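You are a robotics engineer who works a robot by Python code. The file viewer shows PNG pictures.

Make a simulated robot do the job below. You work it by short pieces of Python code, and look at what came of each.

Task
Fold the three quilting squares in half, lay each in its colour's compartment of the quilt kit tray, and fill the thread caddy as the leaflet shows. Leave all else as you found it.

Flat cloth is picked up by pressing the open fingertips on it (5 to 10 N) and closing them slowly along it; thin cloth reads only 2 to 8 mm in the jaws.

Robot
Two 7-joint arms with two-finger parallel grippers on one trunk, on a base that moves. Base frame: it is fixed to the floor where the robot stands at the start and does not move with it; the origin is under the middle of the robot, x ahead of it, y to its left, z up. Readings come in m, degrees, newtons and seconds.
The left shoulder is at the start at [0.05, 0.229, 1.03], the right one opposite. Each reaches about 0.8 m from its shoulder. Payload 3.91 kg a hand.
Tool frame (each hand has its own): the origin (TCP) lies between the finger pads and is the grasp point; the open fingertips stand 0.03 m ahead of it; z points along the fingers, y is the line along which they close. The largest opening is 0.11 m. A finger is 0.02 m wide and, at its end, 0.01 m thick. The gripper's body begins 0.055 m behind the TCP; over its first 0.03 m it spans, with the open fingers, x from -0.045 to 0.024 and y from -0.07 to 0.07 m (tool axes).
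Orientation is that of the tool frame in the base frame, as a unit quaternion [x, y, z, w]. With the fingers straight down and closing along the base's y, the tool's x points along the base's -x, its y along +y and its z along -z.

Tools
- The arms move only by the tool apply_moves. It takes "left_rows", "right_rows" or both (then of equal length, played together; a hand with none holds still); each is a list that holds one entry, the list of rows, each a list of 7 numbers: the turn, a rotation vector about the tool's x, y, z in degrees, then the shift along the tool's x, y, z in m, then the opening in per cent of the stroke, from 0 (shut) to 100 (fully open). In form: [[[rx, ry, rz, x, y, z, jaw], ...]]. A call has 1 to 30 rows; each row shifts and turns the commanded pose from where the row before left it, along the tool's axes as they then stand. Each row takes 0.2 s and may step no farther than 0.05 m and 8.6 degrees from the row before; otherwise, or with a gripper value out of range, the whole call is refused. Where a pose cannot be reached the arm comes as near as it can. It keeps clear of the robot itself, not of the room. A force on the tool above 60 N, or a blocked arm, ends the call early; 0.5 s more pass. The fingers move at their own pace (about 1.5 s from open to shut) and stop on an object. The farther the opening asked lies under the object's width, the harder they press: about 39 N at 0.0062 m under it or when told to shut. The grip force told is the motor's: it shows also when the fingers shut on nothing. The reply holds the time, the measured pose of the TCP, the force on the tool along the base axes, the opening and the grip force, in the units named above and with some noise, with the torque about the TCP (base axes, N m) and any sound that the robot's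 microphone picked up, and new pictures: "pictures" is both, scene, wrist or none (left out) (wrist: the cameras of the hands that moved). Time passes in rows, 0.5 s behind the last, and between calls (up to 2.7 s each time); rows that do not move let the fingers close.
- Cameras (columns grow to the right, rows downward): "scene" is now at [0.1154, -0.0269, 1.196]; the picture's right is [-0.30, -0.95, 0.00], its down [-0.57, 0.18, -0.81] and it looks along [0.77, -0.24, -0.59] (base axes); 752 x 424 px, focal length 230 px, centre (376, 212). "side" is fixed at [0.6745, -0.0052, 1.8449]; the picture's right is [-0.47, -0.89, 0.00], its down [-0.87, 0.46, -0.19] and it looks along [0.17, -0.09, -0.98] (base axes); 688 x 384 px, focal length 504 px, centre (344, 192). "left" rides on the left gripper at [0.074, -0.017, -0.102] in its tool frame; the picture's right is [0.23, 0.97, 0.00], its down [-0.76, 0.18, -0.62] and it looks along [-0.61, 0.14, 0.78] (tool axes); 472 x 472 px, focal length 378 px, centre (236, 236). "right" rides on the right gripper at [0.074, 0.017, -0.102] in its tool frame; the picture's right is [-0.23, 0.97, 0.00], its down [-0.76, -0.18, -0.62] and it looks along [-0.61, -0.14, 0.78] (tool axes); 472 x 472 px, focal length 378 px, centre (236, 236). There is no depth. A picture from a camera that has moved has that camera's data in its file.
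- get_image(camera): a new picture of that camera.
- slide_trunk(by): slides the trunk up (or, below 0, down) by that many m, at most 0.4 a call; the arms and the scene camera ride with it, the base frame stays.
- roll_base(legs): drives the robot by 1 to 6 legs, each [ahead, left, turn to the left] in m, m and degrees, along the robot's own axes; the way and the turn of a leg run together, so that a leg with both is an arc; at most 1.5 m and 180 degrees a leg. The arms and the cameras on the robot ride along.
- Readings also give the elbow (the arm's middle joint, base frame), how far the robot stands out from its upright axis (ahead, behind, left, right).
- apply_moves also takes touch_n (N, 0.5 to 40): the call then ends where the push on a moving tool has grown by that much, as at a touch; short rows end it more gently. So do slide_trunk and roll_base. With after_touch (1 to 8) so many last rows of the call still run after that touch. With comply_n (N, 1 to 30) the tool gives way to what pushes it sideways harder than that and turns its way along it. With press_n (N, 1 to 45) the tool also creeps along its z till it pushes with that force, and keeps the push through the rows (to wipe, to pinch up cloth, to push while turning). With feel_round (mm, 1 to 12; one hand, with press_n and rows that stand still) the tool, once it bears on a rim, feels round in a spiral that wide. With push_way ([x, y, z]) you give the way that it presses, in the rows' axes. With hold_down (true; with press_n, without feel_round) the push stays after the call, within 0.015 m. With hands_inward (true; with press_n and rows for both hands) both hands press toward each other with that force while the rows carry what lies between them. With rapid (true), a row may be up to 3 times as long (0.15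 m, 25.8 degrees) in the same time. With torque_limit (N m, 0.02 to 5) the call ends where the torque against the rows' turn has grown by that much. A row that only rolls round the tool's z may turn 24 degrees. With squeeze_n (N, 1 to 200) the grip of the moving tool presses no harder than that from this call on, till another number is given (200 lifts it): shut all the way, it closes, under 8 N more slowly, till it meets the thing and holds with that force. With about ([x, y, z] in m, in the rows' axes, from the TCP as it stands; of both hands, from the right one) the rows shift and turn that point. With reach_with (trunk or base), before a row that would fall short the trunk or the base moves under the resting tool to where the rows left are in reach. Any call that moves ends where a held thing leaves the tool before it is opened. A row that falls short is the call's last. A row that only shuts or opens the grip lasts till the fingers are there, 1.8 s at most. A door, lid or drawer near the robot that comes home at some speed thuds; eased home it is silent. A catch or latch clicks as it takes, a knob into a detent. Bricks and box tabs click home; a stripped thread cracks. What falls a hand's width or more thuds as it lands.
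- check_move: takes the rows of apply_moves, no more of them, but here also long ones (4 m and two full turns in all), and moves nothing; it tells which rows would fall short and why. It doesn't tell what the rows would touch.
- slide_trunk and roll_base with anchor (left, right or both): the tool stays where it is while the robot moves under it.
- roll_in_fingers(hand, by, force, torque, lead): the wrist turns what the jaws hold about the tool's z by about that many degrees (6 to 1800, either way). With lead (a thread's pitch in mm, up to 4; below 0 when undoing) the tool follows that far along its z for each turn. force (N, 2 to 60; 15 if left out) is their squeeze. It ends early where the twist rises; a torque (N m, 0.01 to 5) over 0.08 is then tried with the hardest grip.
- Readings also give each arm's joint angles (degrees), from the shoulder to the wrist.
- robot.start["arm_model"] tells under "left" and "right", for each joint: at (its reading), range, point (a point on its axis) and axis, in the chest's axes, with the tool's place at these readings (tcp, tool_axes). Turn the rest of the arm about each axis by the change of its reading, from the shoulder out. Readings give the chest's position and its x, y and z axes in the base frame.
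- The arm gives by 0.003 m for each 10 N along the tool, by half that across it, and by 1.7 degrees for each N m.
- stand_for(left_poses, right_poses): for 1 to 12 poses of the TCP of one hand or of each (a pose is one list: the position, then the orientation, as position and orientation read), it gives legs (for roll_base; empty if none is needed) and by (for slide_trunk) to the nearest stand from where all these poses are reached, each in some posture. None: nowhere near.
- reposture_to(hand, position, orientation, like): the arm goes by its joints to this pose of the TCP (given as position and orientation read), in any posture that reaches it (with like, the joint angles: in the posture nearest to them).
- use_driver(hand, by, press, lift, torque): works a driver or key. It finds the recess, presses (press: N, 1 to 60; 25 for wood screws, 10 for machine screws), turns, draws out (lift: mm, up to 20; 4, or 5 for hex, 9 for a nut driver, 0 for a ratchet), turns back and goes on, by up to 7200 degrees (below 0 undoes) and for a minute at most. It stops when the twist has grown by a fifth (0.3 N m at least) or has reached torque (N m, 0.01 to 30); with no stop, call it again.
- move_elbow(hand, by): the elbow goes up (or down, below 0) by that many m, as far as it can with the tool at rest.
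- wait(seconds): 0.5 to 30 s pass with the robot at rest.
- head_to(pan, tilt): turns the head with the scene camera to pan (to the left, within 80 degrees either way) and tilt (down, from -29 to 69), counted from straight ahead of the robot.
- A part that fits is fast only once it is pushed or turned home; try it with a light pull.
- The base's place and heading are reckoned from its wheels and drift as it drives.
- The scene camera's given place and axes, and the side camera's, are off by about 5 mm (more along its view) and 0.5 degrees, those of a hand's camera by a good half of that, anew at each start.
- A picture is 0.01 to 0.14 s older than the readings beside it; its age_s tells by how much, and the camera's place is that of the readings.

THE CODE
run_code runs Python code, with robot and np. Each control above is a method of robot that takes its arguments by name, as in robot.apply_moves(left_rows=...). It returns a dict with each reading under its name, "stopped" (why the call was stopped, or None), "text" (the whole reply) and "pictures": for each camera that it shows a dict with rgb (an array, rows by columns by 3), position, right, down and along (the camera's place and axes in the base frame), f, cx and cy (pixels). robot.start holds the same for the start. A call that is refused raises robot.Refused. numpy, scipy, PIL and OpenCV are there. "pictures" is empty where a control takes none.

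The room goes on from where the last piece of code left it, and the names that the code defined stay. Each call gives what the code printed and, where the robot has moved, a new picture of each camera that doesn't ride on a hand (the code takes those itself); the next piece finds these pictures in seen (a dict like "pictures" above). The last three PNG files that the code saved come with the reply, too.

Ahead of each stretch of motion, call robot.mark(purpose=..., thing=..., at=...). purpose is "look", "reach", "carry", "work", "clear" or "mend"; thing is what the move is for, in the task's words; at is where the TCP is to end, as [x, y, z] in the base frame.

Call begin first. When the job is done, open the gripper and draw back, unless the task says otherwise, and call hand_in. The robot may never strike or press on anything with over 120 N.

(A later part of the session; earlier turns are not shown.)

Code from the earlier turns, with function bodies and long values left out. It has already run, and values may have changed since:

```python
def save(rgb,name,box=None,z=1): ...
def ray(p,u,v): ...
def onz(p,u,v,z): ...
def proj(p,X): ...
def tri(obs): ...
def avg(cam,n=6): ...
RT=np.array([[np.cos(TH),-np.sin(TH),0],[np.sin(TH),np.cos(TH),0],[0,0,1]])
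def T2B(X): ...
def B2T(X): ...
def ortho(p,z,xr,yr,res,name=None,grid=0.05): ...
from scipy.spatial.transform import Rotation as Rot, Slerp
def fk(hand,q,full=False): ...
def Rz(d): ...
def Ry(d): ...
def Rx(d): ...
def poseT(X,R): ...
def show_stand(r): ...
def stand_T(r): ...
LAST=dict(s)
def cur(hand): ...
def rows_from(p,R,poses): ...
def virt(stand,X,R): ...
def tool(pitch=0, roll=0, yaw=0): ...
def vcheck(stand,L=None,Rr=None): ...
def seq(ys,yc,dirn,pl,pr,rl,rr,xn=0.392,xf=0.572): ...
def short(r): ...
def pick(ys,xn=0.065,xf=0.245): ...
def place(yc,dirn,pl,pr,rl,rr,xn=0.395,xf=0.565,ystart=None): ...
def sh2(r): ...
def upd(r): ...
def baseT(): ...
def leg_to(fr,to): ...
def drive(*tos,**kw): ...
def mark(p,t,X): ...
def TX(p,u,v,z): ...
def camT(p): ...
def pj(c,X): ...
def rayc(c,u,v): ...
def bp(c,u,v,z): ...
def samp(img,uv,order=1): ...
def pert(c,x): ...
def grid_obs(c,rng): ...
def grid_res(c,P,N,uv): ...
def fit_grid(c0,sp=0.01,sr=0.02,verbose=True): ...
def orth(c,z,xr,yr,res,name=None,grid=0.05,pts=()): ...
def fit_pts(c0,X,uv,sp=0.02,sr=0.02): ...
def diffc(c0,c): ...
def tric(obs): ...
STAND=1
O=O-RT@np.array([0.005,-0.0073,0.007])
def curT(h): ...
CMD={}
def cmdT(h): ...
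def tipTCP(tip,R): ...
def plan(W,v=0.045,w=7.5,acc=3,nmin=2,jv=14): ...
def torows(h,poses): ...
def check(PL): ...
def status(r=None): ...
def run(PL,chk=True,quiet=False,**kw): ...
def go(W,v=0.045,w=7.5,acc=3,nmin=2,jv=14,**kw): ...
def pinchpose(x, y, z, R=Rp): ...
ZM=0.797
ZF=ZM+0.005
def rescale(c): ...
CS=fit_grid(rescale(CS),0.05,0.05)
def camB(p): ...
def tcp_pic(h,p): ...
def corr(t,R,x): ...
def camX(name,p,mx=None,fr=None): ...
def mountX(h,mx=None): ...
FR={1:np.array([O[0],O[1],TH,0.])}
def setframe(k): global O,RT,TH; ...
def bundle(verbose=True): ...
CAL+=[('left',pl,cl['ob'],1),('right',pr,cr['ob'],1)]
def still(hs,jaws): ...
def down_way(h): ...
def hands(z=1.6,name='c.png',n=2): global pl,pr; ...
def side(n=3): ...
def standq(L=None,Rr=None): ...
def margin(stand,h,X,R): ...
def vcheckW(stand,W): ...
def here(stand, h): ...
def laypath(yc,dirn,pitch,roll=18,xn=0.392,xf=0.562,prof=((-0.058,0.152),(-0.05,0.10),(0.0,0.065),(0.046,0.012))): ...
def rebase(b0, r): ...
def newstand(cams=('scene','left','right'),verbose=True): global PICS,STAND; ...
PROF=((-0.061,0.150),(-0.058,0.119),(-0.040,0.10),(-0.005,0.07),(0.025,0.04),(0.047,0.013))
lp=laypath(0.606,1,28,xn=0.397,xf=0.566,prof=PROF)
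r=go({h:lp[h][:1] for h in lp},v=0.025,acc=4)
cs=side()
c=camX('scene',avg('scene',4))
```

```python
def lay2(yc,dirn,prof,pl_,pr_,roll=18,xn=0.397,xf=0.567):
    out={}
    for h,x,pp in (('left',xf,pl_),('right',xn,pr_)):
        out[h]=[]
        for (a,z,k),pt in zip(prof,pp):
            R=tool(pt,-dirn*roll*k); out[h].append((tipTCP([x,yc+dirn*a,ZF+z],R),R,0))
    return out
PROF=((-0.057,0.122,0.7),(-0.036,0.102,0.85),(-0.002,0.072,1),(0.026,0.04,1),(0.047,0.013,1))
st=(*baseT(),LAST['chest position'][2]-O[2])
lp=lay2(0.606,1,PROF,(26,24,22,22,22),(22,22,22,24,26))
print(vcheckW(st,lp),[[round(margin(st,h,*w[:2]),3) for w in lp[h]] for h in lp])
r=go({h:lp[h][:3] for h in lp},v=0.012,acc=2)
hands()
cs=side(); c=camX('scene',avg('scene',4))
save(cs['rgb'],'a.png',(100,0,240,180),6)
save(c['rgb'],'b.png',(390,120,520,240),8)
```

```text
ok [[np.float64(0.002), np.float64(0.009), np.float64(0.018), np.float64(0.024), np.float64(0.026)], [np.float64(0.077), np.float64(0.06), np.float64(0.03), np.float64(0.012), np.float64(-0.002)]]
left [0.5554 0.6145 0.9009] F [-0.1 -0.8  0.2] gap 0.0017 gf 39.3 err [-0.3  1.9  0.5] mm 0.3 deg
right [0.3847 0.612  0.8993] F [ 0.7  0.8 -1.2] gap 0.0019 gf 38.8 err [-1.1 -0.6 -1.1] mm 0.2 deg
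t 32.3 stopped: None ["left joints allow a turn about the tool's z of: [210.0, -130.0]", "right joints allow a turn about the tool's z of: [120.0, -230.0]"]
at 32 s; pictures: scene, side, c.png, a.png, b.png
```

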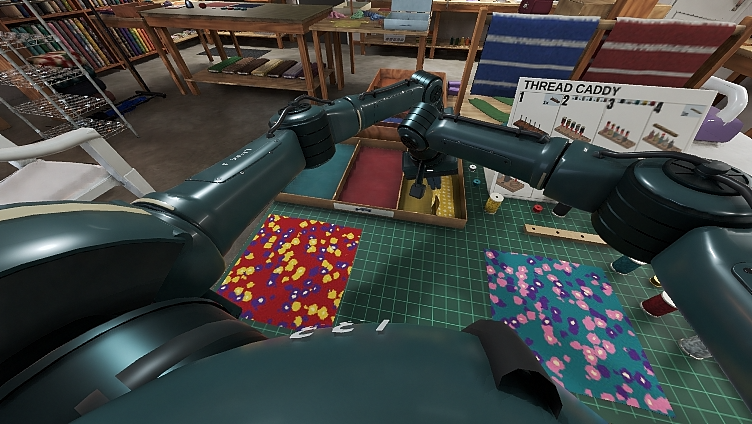

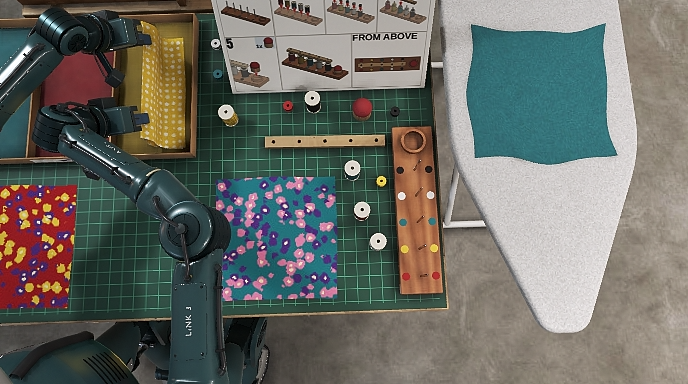

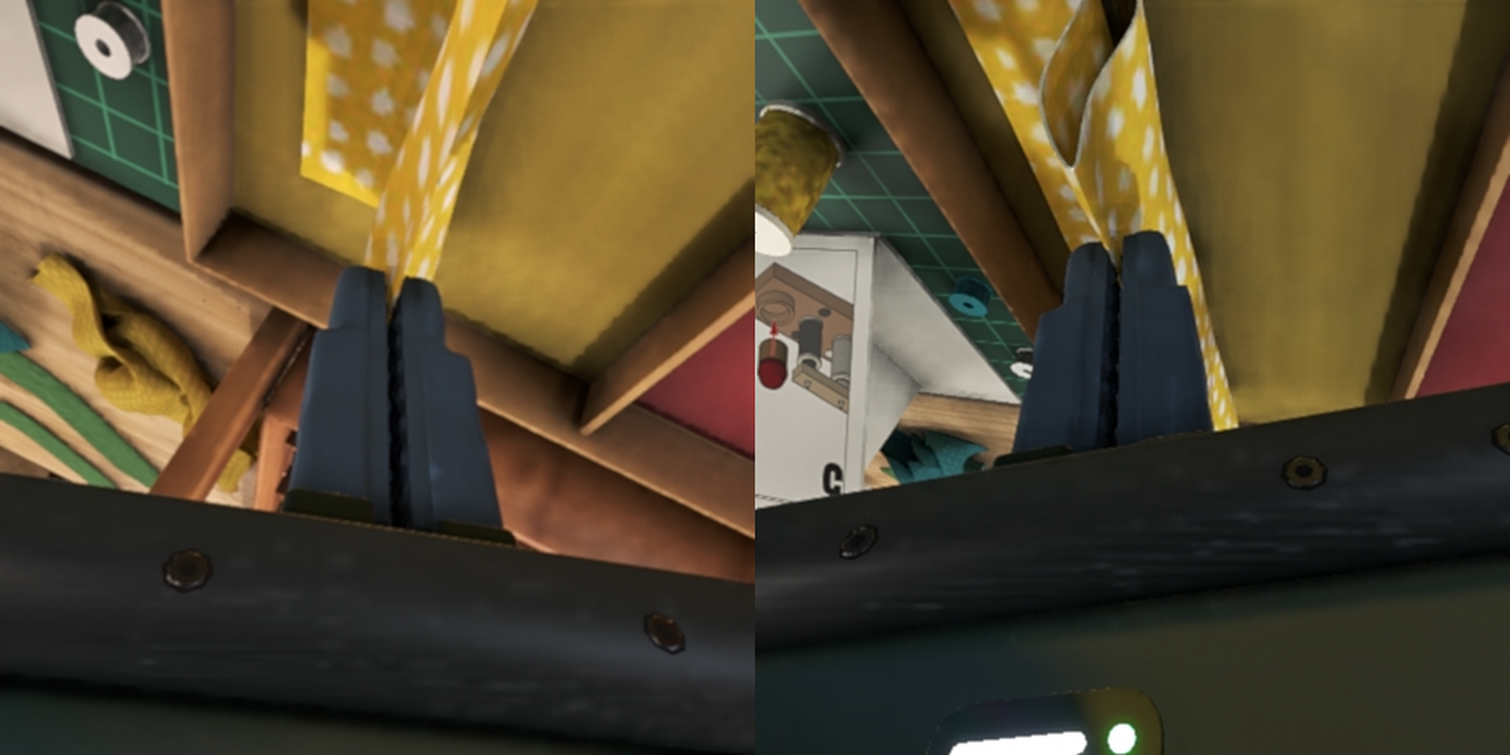

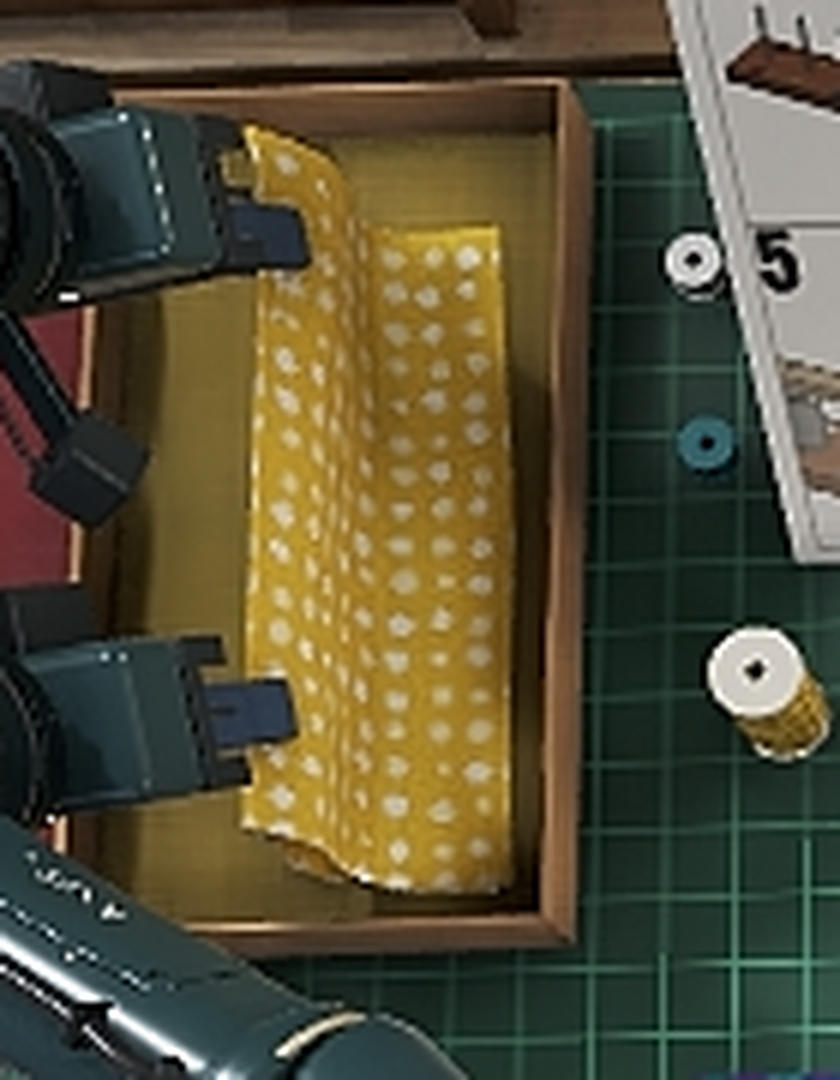

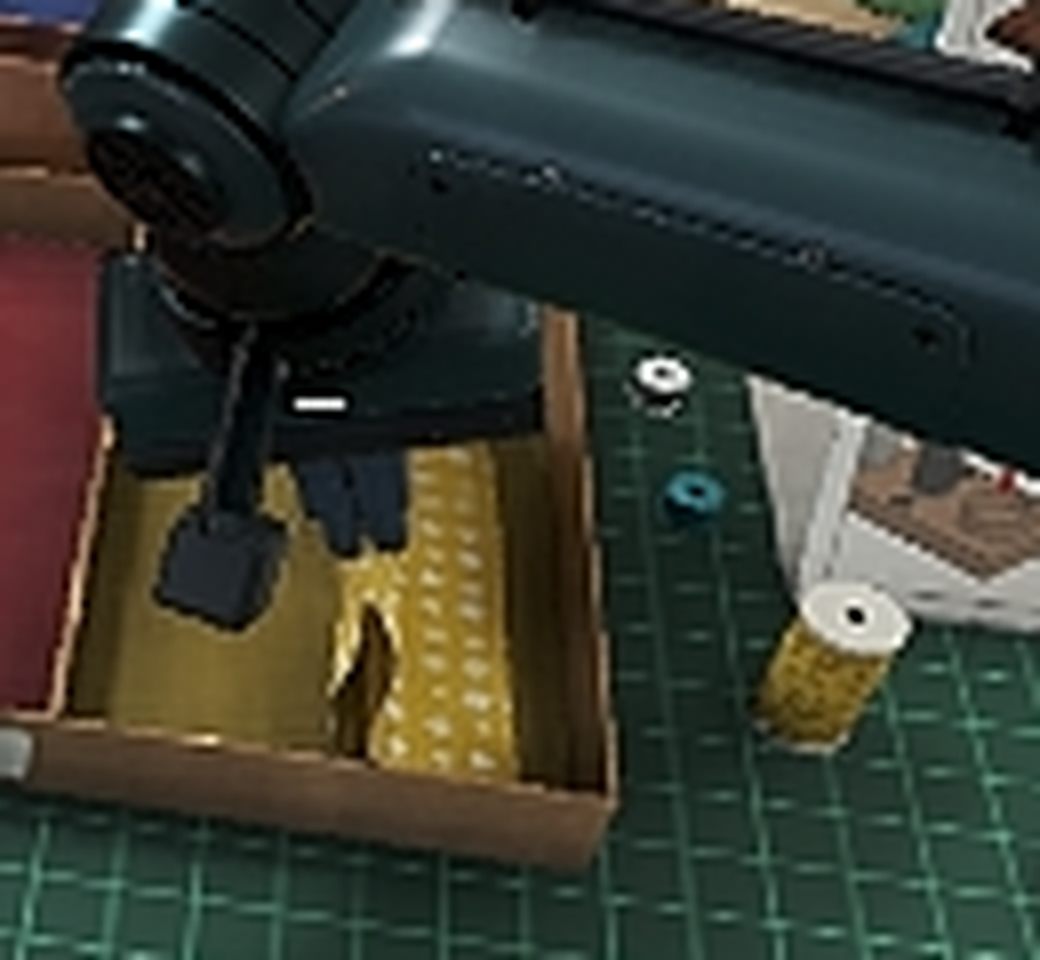

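```python
r=go({h:lp[h][3:] for h in lp},v=0.012,acc=2)
hands()
cs=side(); c=camX('scene',avg('scene',4))
orth(cs,ZF+0.003,(0.3,0.68),(0.48,0.78),0.0004,'a.png',grid=0.025)
save(c['rgb'],'b.png',(370,120,500,240),8)
```

```text
left [0.5546 0.6627 0.8405] F [-1.3 -0.4  0.2] gap 0.0017 gf 38.5 err [-1.2  1.1 -0.9] mm 0.4 deg
right [0.3833 0.6619 0.8405] F [1.4 0.9 0.7] gap 0.0019 gf 39.2 err [-0.5  0.6 -0.1] mm 0.3 deg
t 34.6 stopped: None ["left joints allow a turn about the tool's z of: [210.0, -130.0]", "right joints allow a turn about the tool's z of: [120.0, -230.0]"]
at 35 s; pictures: scene, side, c.png, a.png, b.png
```

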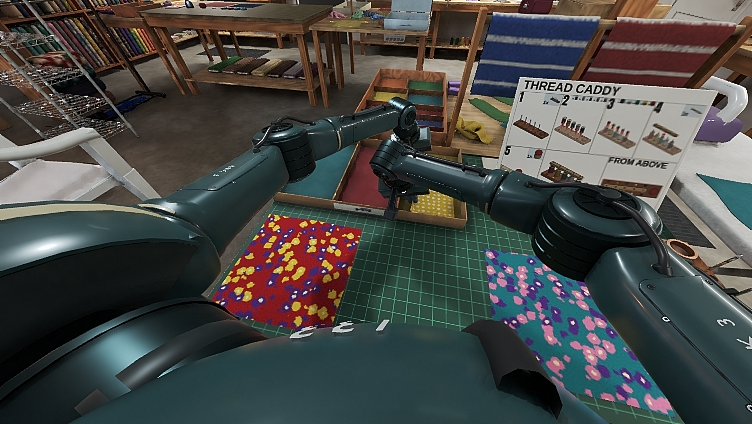

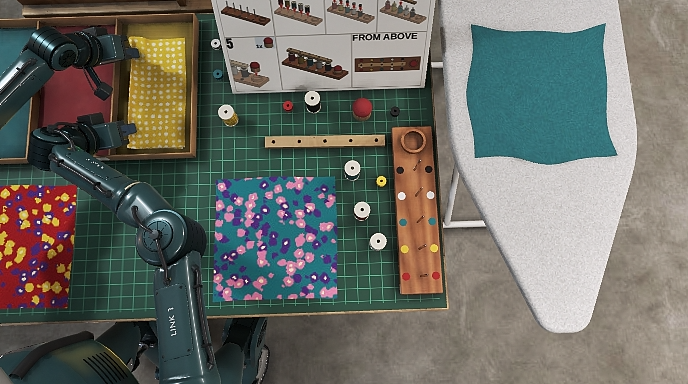

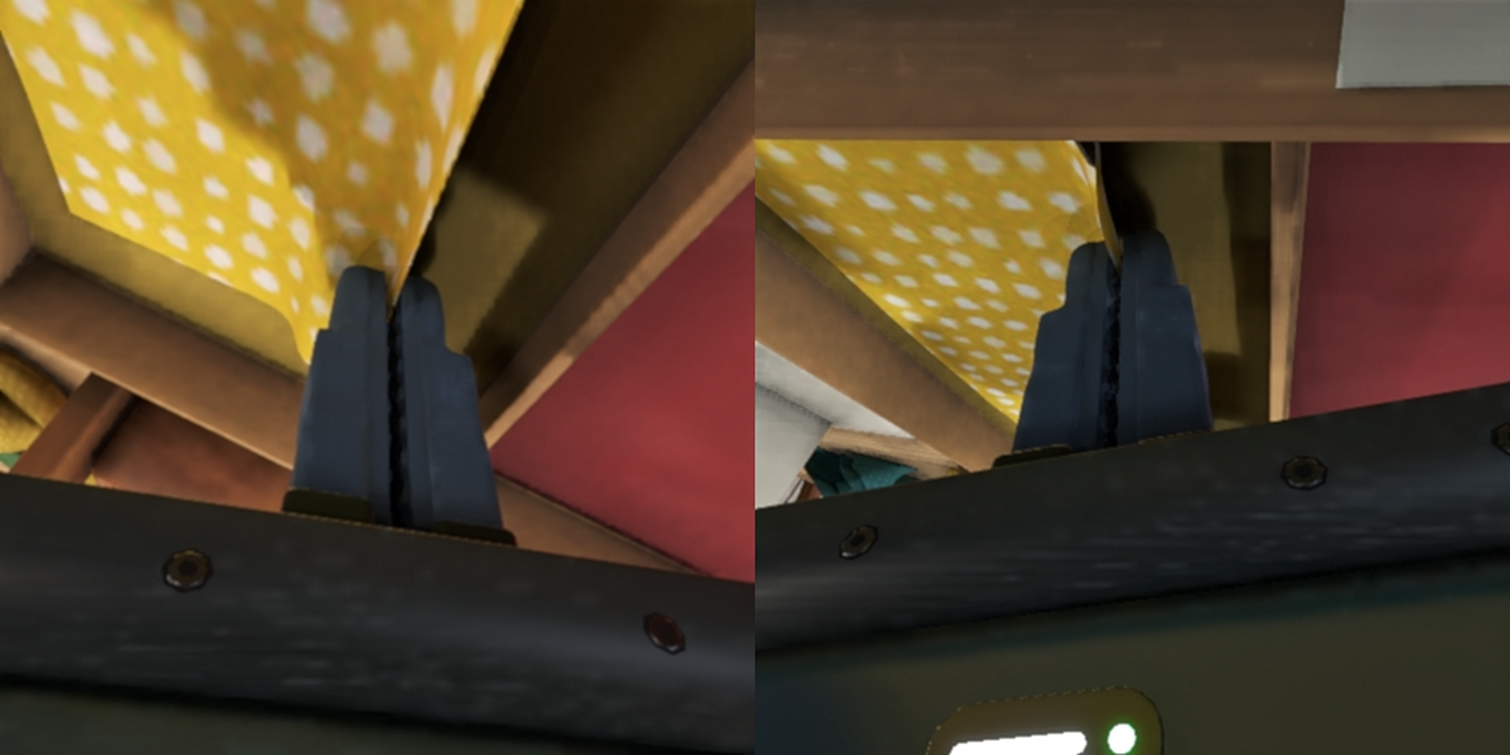

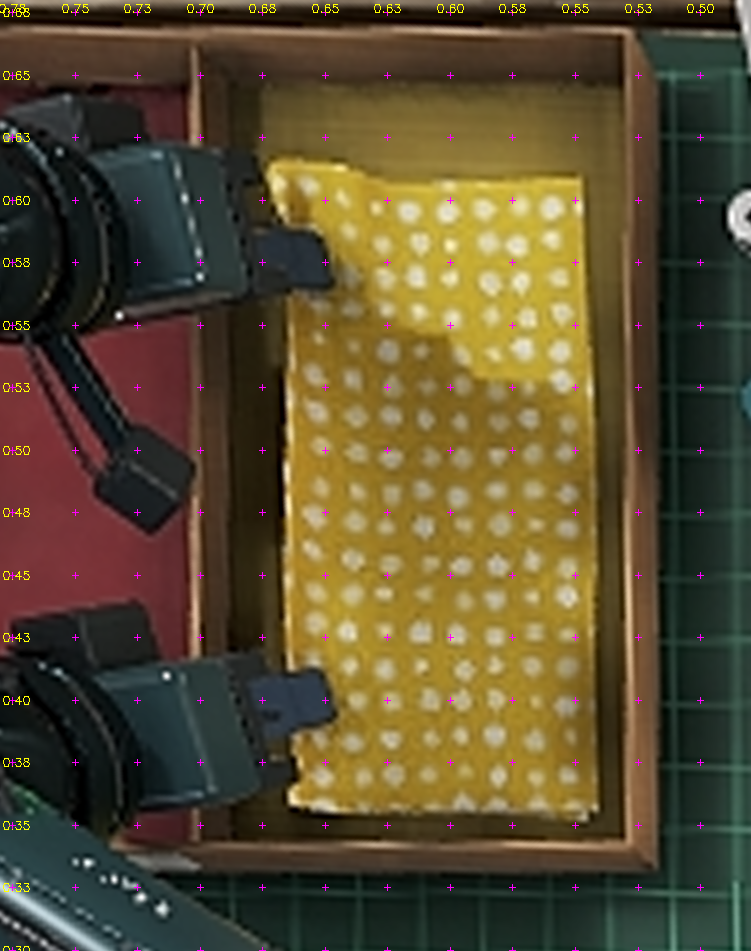

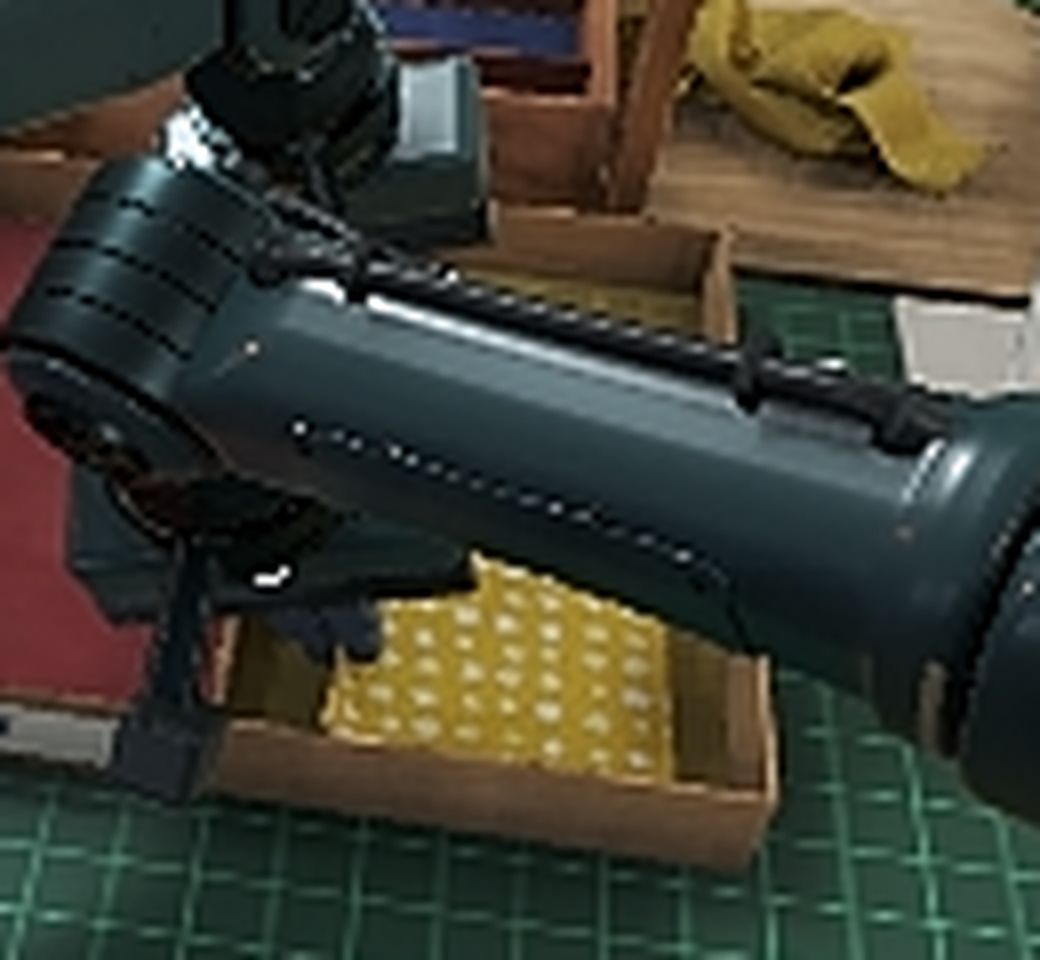

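```python
def pickW(ys,pl_,pr_,xn=0.072,xf=0.242,zs=(0.05,0.0,0.16)):
    return {'left':[(pinchpose(xf,ys,ZM+z,tool(pl_)),tool(pl_),52) for z in zs],'right':[(pinchpose(xn,ys,ZM+z,tool(pr_)),tool(pr_),52) for z in zs]}
ZC=LAST['chest position'][2]-O[2]
def vcheck2(stand,W):
    # approach by a raised way point first
    W2={h:[(W[h][0][0]+[0,0,0.08],W[h][0][1],0)]+W[h] for h in W}
    return vcheckW(stand,W2)
for st in [(-0.17,0.68,-6),(-0.22,0.72,-6),(-0.26,0.72,-6),(-0.26,0.76,-6),(-0.30,0.76,-6),(-0.30,0.80,-6),(-0.26,0.72,10),(-0.30,0.72,0),(-0.32,0.70,-6)]:
    print(st,vcheck2((*st,ZC),pickW(0.897,27,27)))
for dirn in (-1,1):
  for pl_,pr_ in ((24,24),(27,27),(30,24),(30,30)):
    P2=((-0.061,0.15,0.6),)+PROF
    lp2=lay2(0.775,dirn,P2,[pl_]*6,[pr_]*6,roll=15); best=[]
    for yb in np.arange(0.6,0.701,0.02):
        for hd in range(-30,30,2):
            st=(-0.17,yb,hd,ZC); best.append((min(margin(st,h,*w[:2]) for h in lp2 for w in lp2[h]),yb,hd))
    m,yb,hd=max(best); print(dirn,pl_,pr_,round(m,3),round(yb,2),hd,vcheckW((-0.17,yb,hd,ZC),lp2))
```

```text
(-0.17, 0.68, -6) left :row 1, 2, 3, 4 (row 1: the arm would meet the other arm; short by 0.04 m and 2.0 degrees; anoth | right:row 1, 2, 3, 4 (row 1: joint 2 at its end (1 is at the shoulder); short by 0.144 m and 7.0 degr
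(-0.22, 0.72, -6) right:row 1, 2, 3, 4 (row 1: joint 2 at its end (1 is at the shoulder); short by 0.041 m and 2.0 degr
(-0.26, 0.72, -6) right:row 1, 2, 3, 4 (row 1: joint 2 at its end (1 is at the shoulder); short by 0.012 m and 1.0 degr
(-0.26, 0.76, -6) ok
(-0.3, 0.76, -6) ok
(-0.3, 0.8, -6) ok
(-0.26, 0.72, 10) ok
(-0.3, 0.72, 0) ok
(-0.32, 0.7, -6) right:row 1, 2, 3, 4 (row 1: joint 2 at its end (1 is at the shoulder); short by 0.047 m and 4.0 degr
-1 24 24 -0.016 0.7 -8 left :row 6 (row 6: the arm is stretched; short by 0.034 m and 0.0 degrees; no clear posture reaches 
-1 27 27 -0.006 0.7 -8 left :row 6 (row 6: the arm is stretched; short by 0.006 m and 0.0 degrees; the last pose is in reach
-1 30 24 -0.006 0.7 -6 left :row 6 (row 6: the arm is stretched; short by 0.006 m and 0.0 degrees; the last pose is in reach
-1 30 30 0.002 0.7 -8 ok
1 24 24 -0.022 0.7 0 left :row 1, 2, 3 (row 1: the arm is stretched; short by 0.05 m and 4.0 degrees; the last pose is in  | right:row 3, 4, 5, 6 (row 3: the arm would meet the other arm; short by 0.021 m and 2.0 degrees; the 
1 27 27 -0.017 0.7 0 left :row 1, 2 (row 1: the arm would meet the other arm; short by 0.024 m and 2.0 degrees; another po
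1 30 24 -0.01 0.7 2 left :row 1, 2 (row 1: the arm would meet the other arm; short by 0.028 m and 2.0 degrees; the last p | right:row 2, 3, 4, 5, 6 (row 2: the arm would meet the other arm; short by 0.009 m and 1.0 degrees; a
1 30 30 -0.007 0.7 2 left :row 1, 2 (row 1: the arm is stretched; short by 0.021 m and 2.0 degrees; the last pose is in re | right:row 2 (row 2: the arm would meet the other arm; short by 0.005 m and 0.0 degrees; another postu
at 35 s; pictures: scene, side
```

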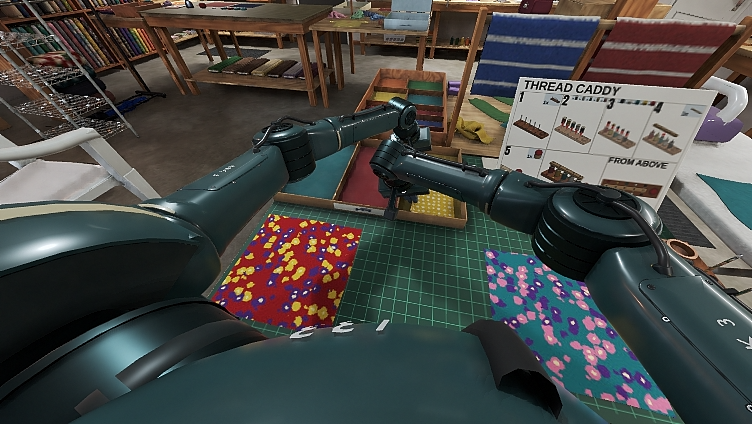

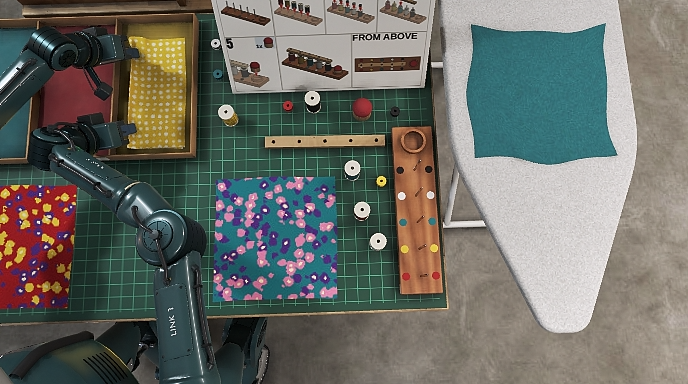

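```python
RLs,RRs=tool(0,0,-90),tool(0,0,90)
RLe,RRe=tool(0,0,-180),tool(0,0,0)
def relW(stand,Wrel):
    return {h:[(Rz(stand[2])@np.array(p)+[stand[0],stand[1],0],Rz(stand[2])@R,0) for p,R in Wrel[h]] for h in Wrel}
PRE={'left':[([0.55,0.12,0.97],tool(10,0,-40)),([0.45,0.085,0.98],RLs)],'right':[([0.45,-0.12,0.97],tool(10,0,40)),([0.45,-0.085,0.98],RRs)]}
def vc3(stand,W):
    p=relW(stand,PRE); return vcheckW(stand,{h:p[h]+W[h] for h in W})
tealW={'left':[([0.157,0.435,z],RLs,0) for z in (0.87,0.83,0.99)],'right':[([0.157,0.265,z],RRs,0) for z in (0.87,0.83,0.99)]}
for st in [(-0.175,0.66,-14),(-0.25,0.55,-14),(-0.28,0.45,0),(-0.28,0.5,-14),(-0.3,0.35,0),(-0.25,0.6,-20)]:
    print('teal pick',st,vc3((*st,ZC),tealW))
PROF=((-0.061,0.15,0.5),(-0.057,0.122,0.7),(-0.036,0.102,0.85),(-0.002,0.072,1),(0.026,0.04,1),(0.047,0.013,1))
def lay3(yc,xn=0.408,xf=0.578,roll=18,prof=PROF):
    out={}
    for h,x,R0 in (('left',xf,RLe),('right',xn,RRe)):
        out[h]=[(tipTCP([x,yc+a,ZF+z],Rx(-roll*k)@R0),Rx(-roll*k)@R0,0) for a,z,k in prof]
    return out
redW={'left':[([0.242,0.897,z],RLe,0) for z in (0.95,0.83,0.99)],'right':[([0.072,0.897,z],RRe,0) for z in (0.95,0.83,0.99)]}
for st in [(0.33,1.28,-90),(0.33,1.33,-90),(0.36,1.36,-90),(0.30,1.33,-85)]:
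    print(st,'\n  teal',vc3((*st,ZC),lay3(0.945)),'\n  redpick',vc3((*st,ZC),redW),'\n  red',vc3((*st,ZC),lay3(0.775)))
c=camX('scene',avg('scene',4)); save(c['rgb'],'a.png',(0,0,500,260),3)
orth(c,0,(-0.6,2.2),(0.6,3.0),0.003,'b.png',grid=0.2)
```

```text
teal pick (-0.175, 0.66, -14) ok
teal pick (-0.25, 0.55, -14) ok
teal pick (-0.28, 0.45, 0) ok
teal pick (-0.28, 0.5, -14) ok
teal pick (-0.3, 0.35, 0) ok
teal pick (-0.25, 0.6, -20) ok
(0.33, 1.28, -90) 
  teal left :row 6, 7, 8 (row 6: joint 4 at its end (1 is at the shoulder); short by 0.005 m and 0.0 degrees 
  redpick ok 
  red ok
(0.33, 1.33, -90) 
  teal ok 
  redpick ok 
  red right:row 3 (row 3: joint 2 at its end (1 is at the shoulder); short by 0.004 m and 0.0 degrees; anot
(0.36, 1.36, -90) 
  teal ok 
  redpick ok 
  red right:row 3 (row 3: the arm is stretched; short by 0.018 m and 1.0 degrees; another posture of the ar
(0.3, 1.33, -85) 
  teal ok 
  redpick ok 
  red ok
at 35 s; pictures: scene, side, a.png, b.png
```

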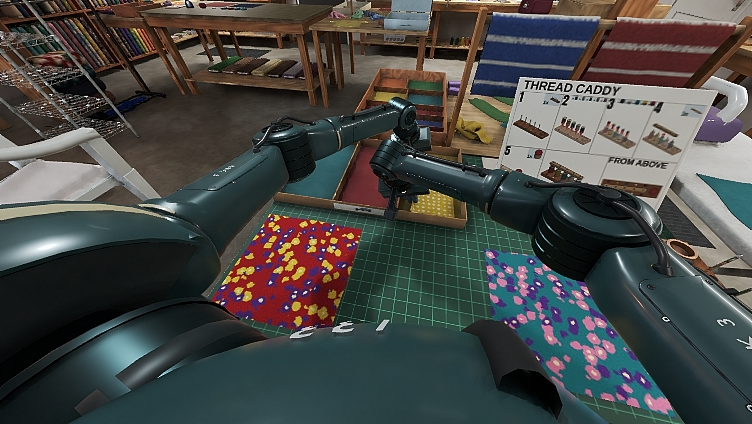

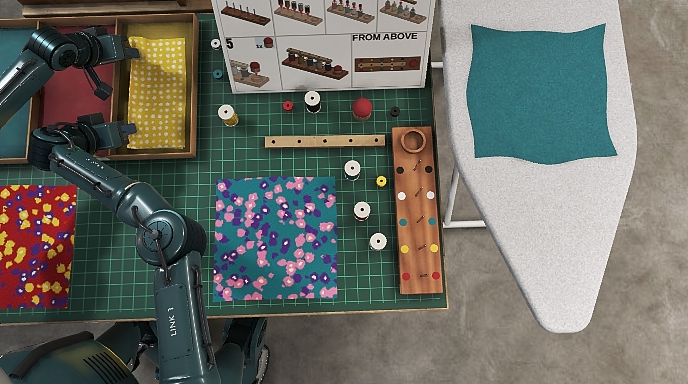

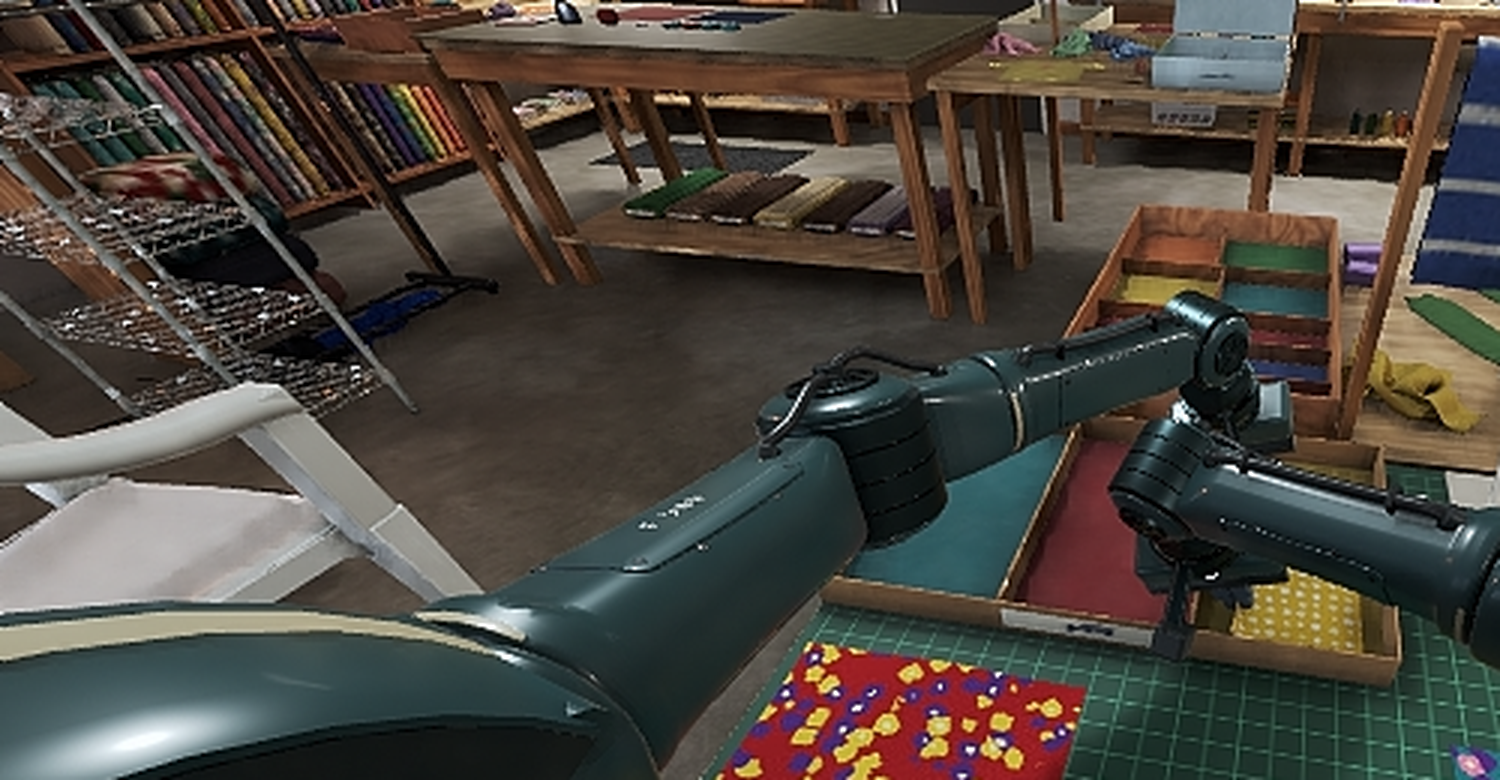

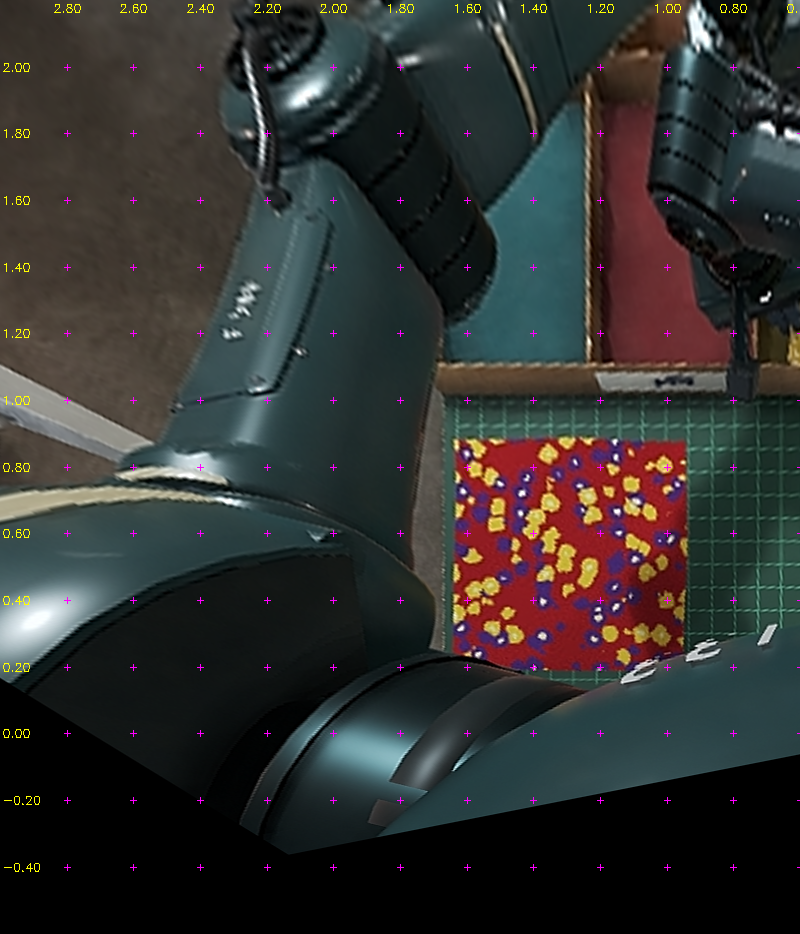

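```python
def release_cloth(name,j=16):
    mark('clear',name,cmdT('left')[0]+[0,0,0.08])
    run(still(['left','right'],[j]),chk=False,quiet=True)
W={}
for h in ('left','right'):
    p,R=cmdT(h); q=p-0.035*R[:,2]
    W[h]=[(q,R,16),(q+[-0.03,0,0.06],R,20)]
W2={'left':[([0.33,0.56,0.97],tool(10,-5,-45),40),([0.165,0.44,0.93],RLs,52),([0.158,0.435,0.865],RLs,52)],
    'right':[([0.20,0.43,0.97],tool(10,-5,45),40),([0.156,0.27,0.93],RRs,52),([0.156,0.265,0.865],RRs,52)]}
print(check(plan({h:W[h]+W2[h] for h in W})))
release_cloth('yellow quilting square')
r=go(W,v=0.025,acc=2)
mark('reach','teal quilting square',[0.158,0.435,0.83])
r=go(W2)
hands()
cs=side(); orth(cs,ZF+0.003,(0.3,0.68),(0.48,0.78),0.0004,'a.png',grid=0.025)
print(LAST['left_elbow'],LAST['right_elbow'],LAST['left_joint angles'],LAST['right_joint angles'])
```

```text
every row is in reach
left [0.5111 0.6736 0.9328] F [ 0.8 -0.4 -0.4] gap 0.022 gf 0.0 err [-1.5  2.   0.5] mm 0.2 deg
right [0.3364 0.6712 0.9301] F [-0.1 -0.6 -1.3] gap 0.0219 gf 0.2 err [-2.1  0.2 -0.4] mm 0.3 deg
t 36.9 stopped: None ["left joints allow a turn about the tool's z of: [220.0, -120.0]", "right joints allow a turn about the tool's z of: [130.0, -240.0]"]
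left [0.1575 0.4337 0.866 ] F [ 0.8 -0.3  0.2] gap 0.0574 gf 0.1 err [-0.5 -1.3  1. ] mm 0.3 deg
right [0.1575 0.2646 0.8661] F [-0.9  0.5  0.4] gap 0.0567 gf 0.0 err [ 1.5 -0.4  1.1] mm 0.2 deg
t 41.1 stopped: None ["left joints allow a turn about the tool's z of: [180.0, -160.0]", "right joints allow a turn about the tool's z of: [230.0, -110.0]"]
[1.0463, 0.3905, 1.0739] [0.5011, -0.0178, 1.0883] [84.0, -9.3, -92.4, 79.9, 84.6, -87.4, 13.2] [84.0, 66.5, -91.6, 112.3, 85.0, -84.3, -57.9]
at 41 s; pictures: scene, side, c.png, a.png
```

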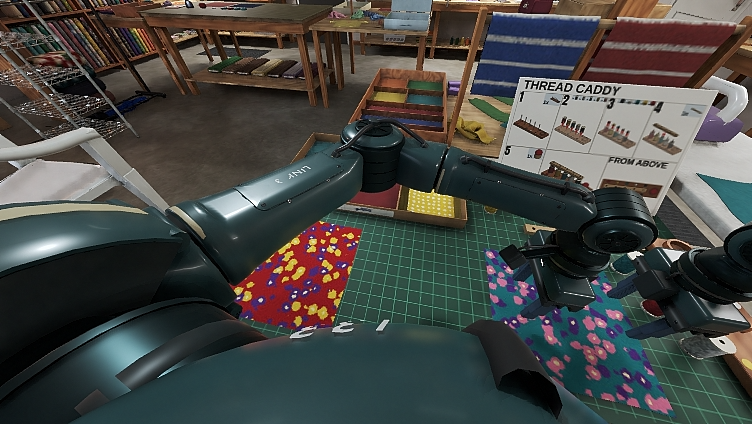

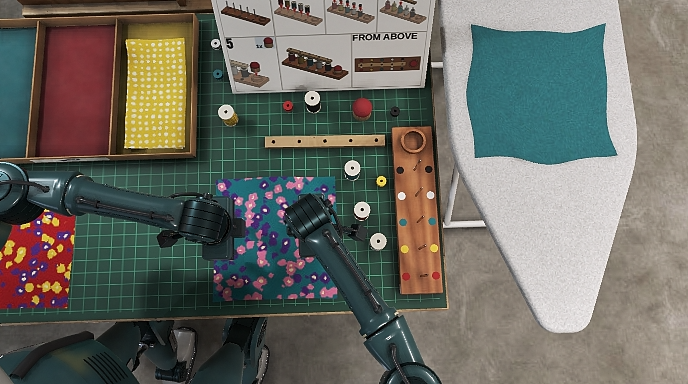

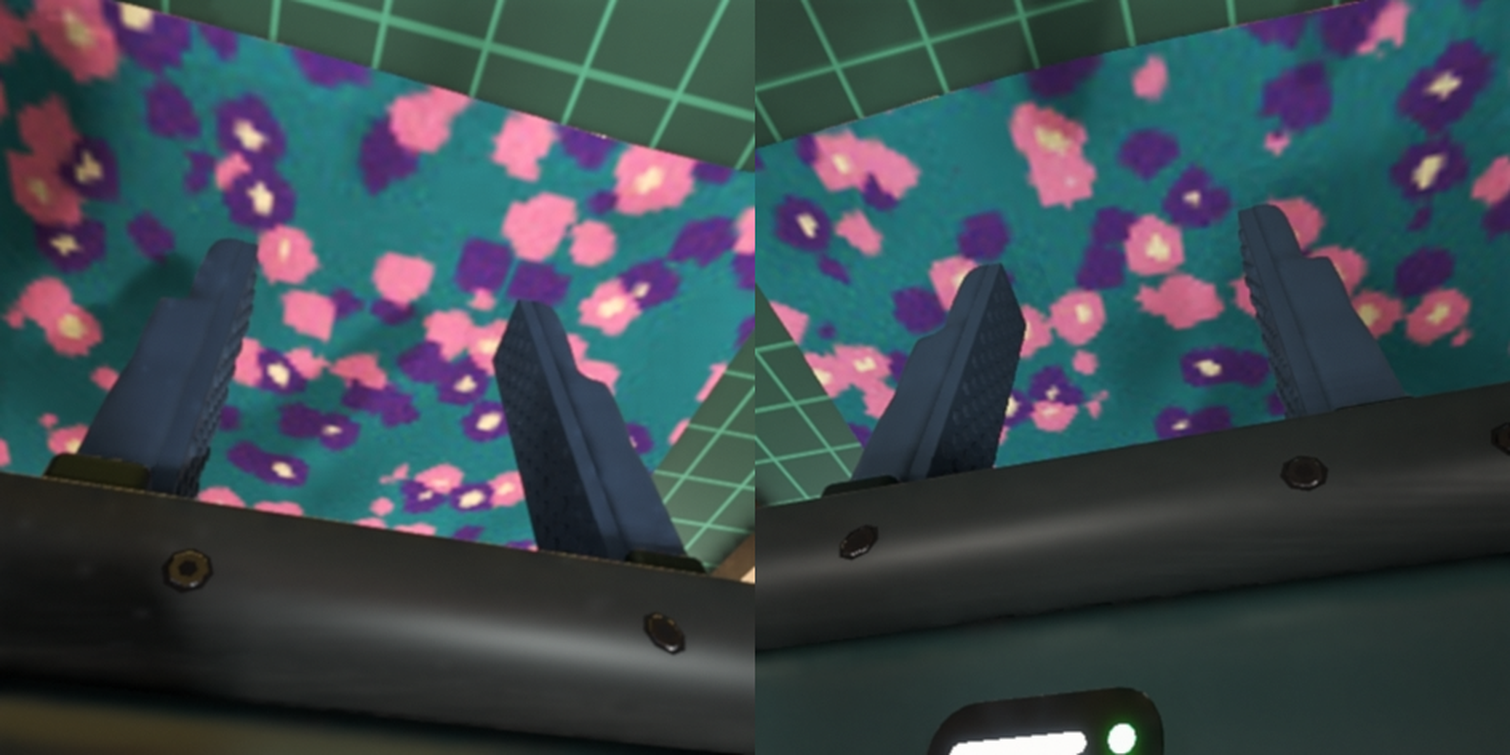

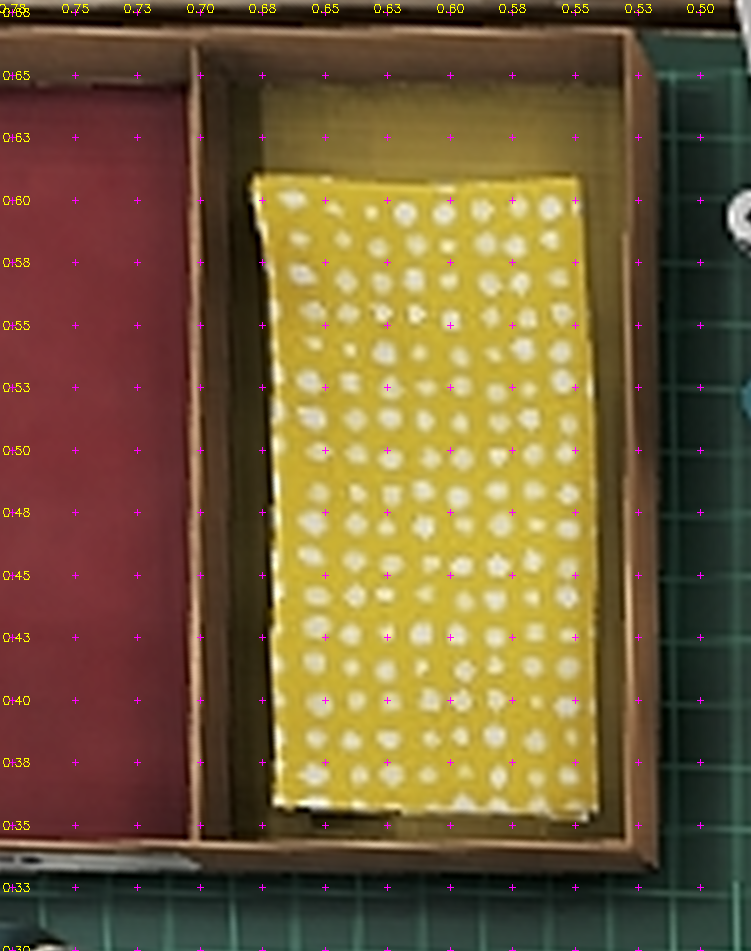

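```python
def look(h,n=3,add=True,verbose=True):
    p=avg(h,n); c=fit_grid(camX(h,p),0.002,0.003,verbose); m=mountX(h)
    Rt=c['R']@m['R'].T; t=c['t']-Rt@m['t']; c['tcp']=t; c['Rt']=Rt; c['p']=p
    if add and 'ob' in c and len(c['ob'][0])>25: CAL.append((h,p,c['ob'],STAND))
    if verbose: print(h,'true tcp',t,'minus cmd mm',((t-cmdT(h)[0])*1e3).round(1),'rot',Rot.from_matrix(Rt@cmdT(h)[1].T).as_rotvec(degrees=True).round(2))
    return c
cl=look('left'); cr=look('right'); bundle()
orth(CS,ZM+0.002,(0.0,0.32),(0.18,0.52),0.0004,'a.png',grid=0.025)
```

```text
n 33 med px 0.04 dt mm [ 1.9 -1.3 -0.7] dr deg [ 0.12 -0.07  0.05]
left true tcp [0.1596 0.4327 0.8662] minus cmd mm [ 1.6 -2.3  1.2] rot [-0.04  0.13 -0.1 ]
n 24 med px 0.02 dt mm [ 2.1 -2.  -0.1] dr deg [ 0.03 -0.04  0.01]
right true tcp [0.1591 0.2627 0.8663] minus cmd mm [ 3.1 -2.3  1.3] rot [-0.06 -0.08  0.17]
left [-0.3 -5.7  3.4] [ 0.27 -0.32  0.05]
right [ 2.   2.9 -0.8] [-0.15 -0.01  0.17]
scene [-3.9 -5.5 -4.9] [ 0.    0.31 -0.12]
frame 1 [ 0.5445 -0.1723  0.001 ] -25.71
frame 2 [ 0.5434 -0.1725  0.0011] -25.7
  left 1 118 [ 0.4 -0.8  0.5] [-0.07 -0.03  0.04]
  right 1 71 [0.1 0.6 0.2] [-0.01  0.08 -0.05]
  scene 1 474 [0.4 0.3 0.1] [-0.  0. -0.]
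  left 1 66 [-1.2 -0.7 -0.4] [ 0.03 -0.01 -0.06]
  right 1 17 [ 0.6  0.8 -0. ] [ 0.02  0.02 -0.01]
  scene 2 878 [-0.3 -0.2  0.1] [ 0.    0.01 -0.01]
  right 2 189 [-0.5  0.5  0.1] [0.01 0.06 0.09]
  left 2 33 [ 0.6 -0.4 -0.3] [ 0.06 -0.04  0.04]
at 41 s; pictures: a.png
```

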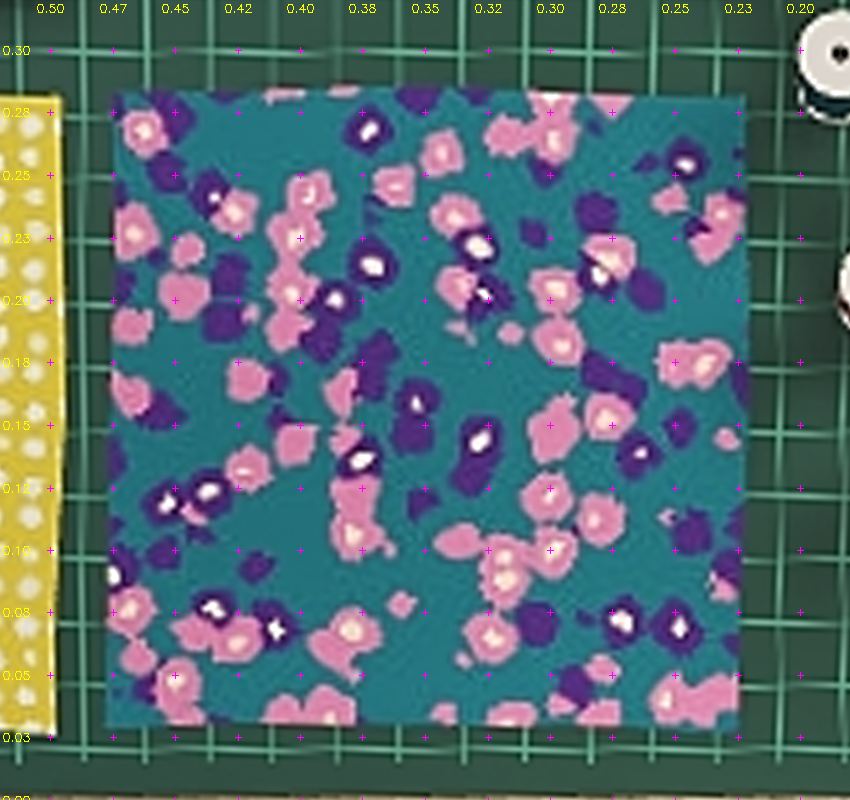

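```python
def resync(c,h):
    # commanded pose := true pose from the camera's fit to the mat
    CMD[h]=(T2B(c['tcp']),CMD[h][1] if h in CMD else RT@c['Rt'])
def pinch(name,targets):
    mark('reach',name,targets['left'][0])
    go({h:[(*targets[h],52)] for h in targets},v=0.02,acc=2,quiet=True)
    keep={h:CMD[h] for h in targets}
    mark('work',name,targets['left'][0]-[0,0,0.004])
    r=run(still(['left','right'],[52]*6+list(np.linspace(52,0,13)[1:])+[0]),chk=False,press_n=7,push_way=[0,0,1])
    for h in targets:
        z=cur(h)[0][2]; CMD[h]=(np.r_[keep[h][0][:2],z-0.002],keep[h][1])
    return r
resync(cl,'left');resync(cr,'right')
r=pinch('teal quilting square',{'left':(np.array([0.1575,0.4335,0.833]),RLs),'right':(np.array([0.1555,0.2635,0.833]),RRs)})
hands()
orth(side(),ZM+0.002,(0.0,0.32),(0.18,0.52),0.0005,'a.png',grid=0.025)
```

```text
left [0.1574 0.4343 0.8294] F [ 2.2 -0.2  5.2] gap 0.0022 gf 4.6 
right [0.1537 0.2654 0.8311] F [-2.1 -0.   9.1] gap 0.0015 gf 39.2 
t 51.1 stopped: None ["left joints allow a turn about the tool's z of: [180.0, -160.0]", "right joints allow a turn about the tool's z of: [230.0, -110.0]"]
at 51 s; pictures: scene, side, c.png, a.png
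```

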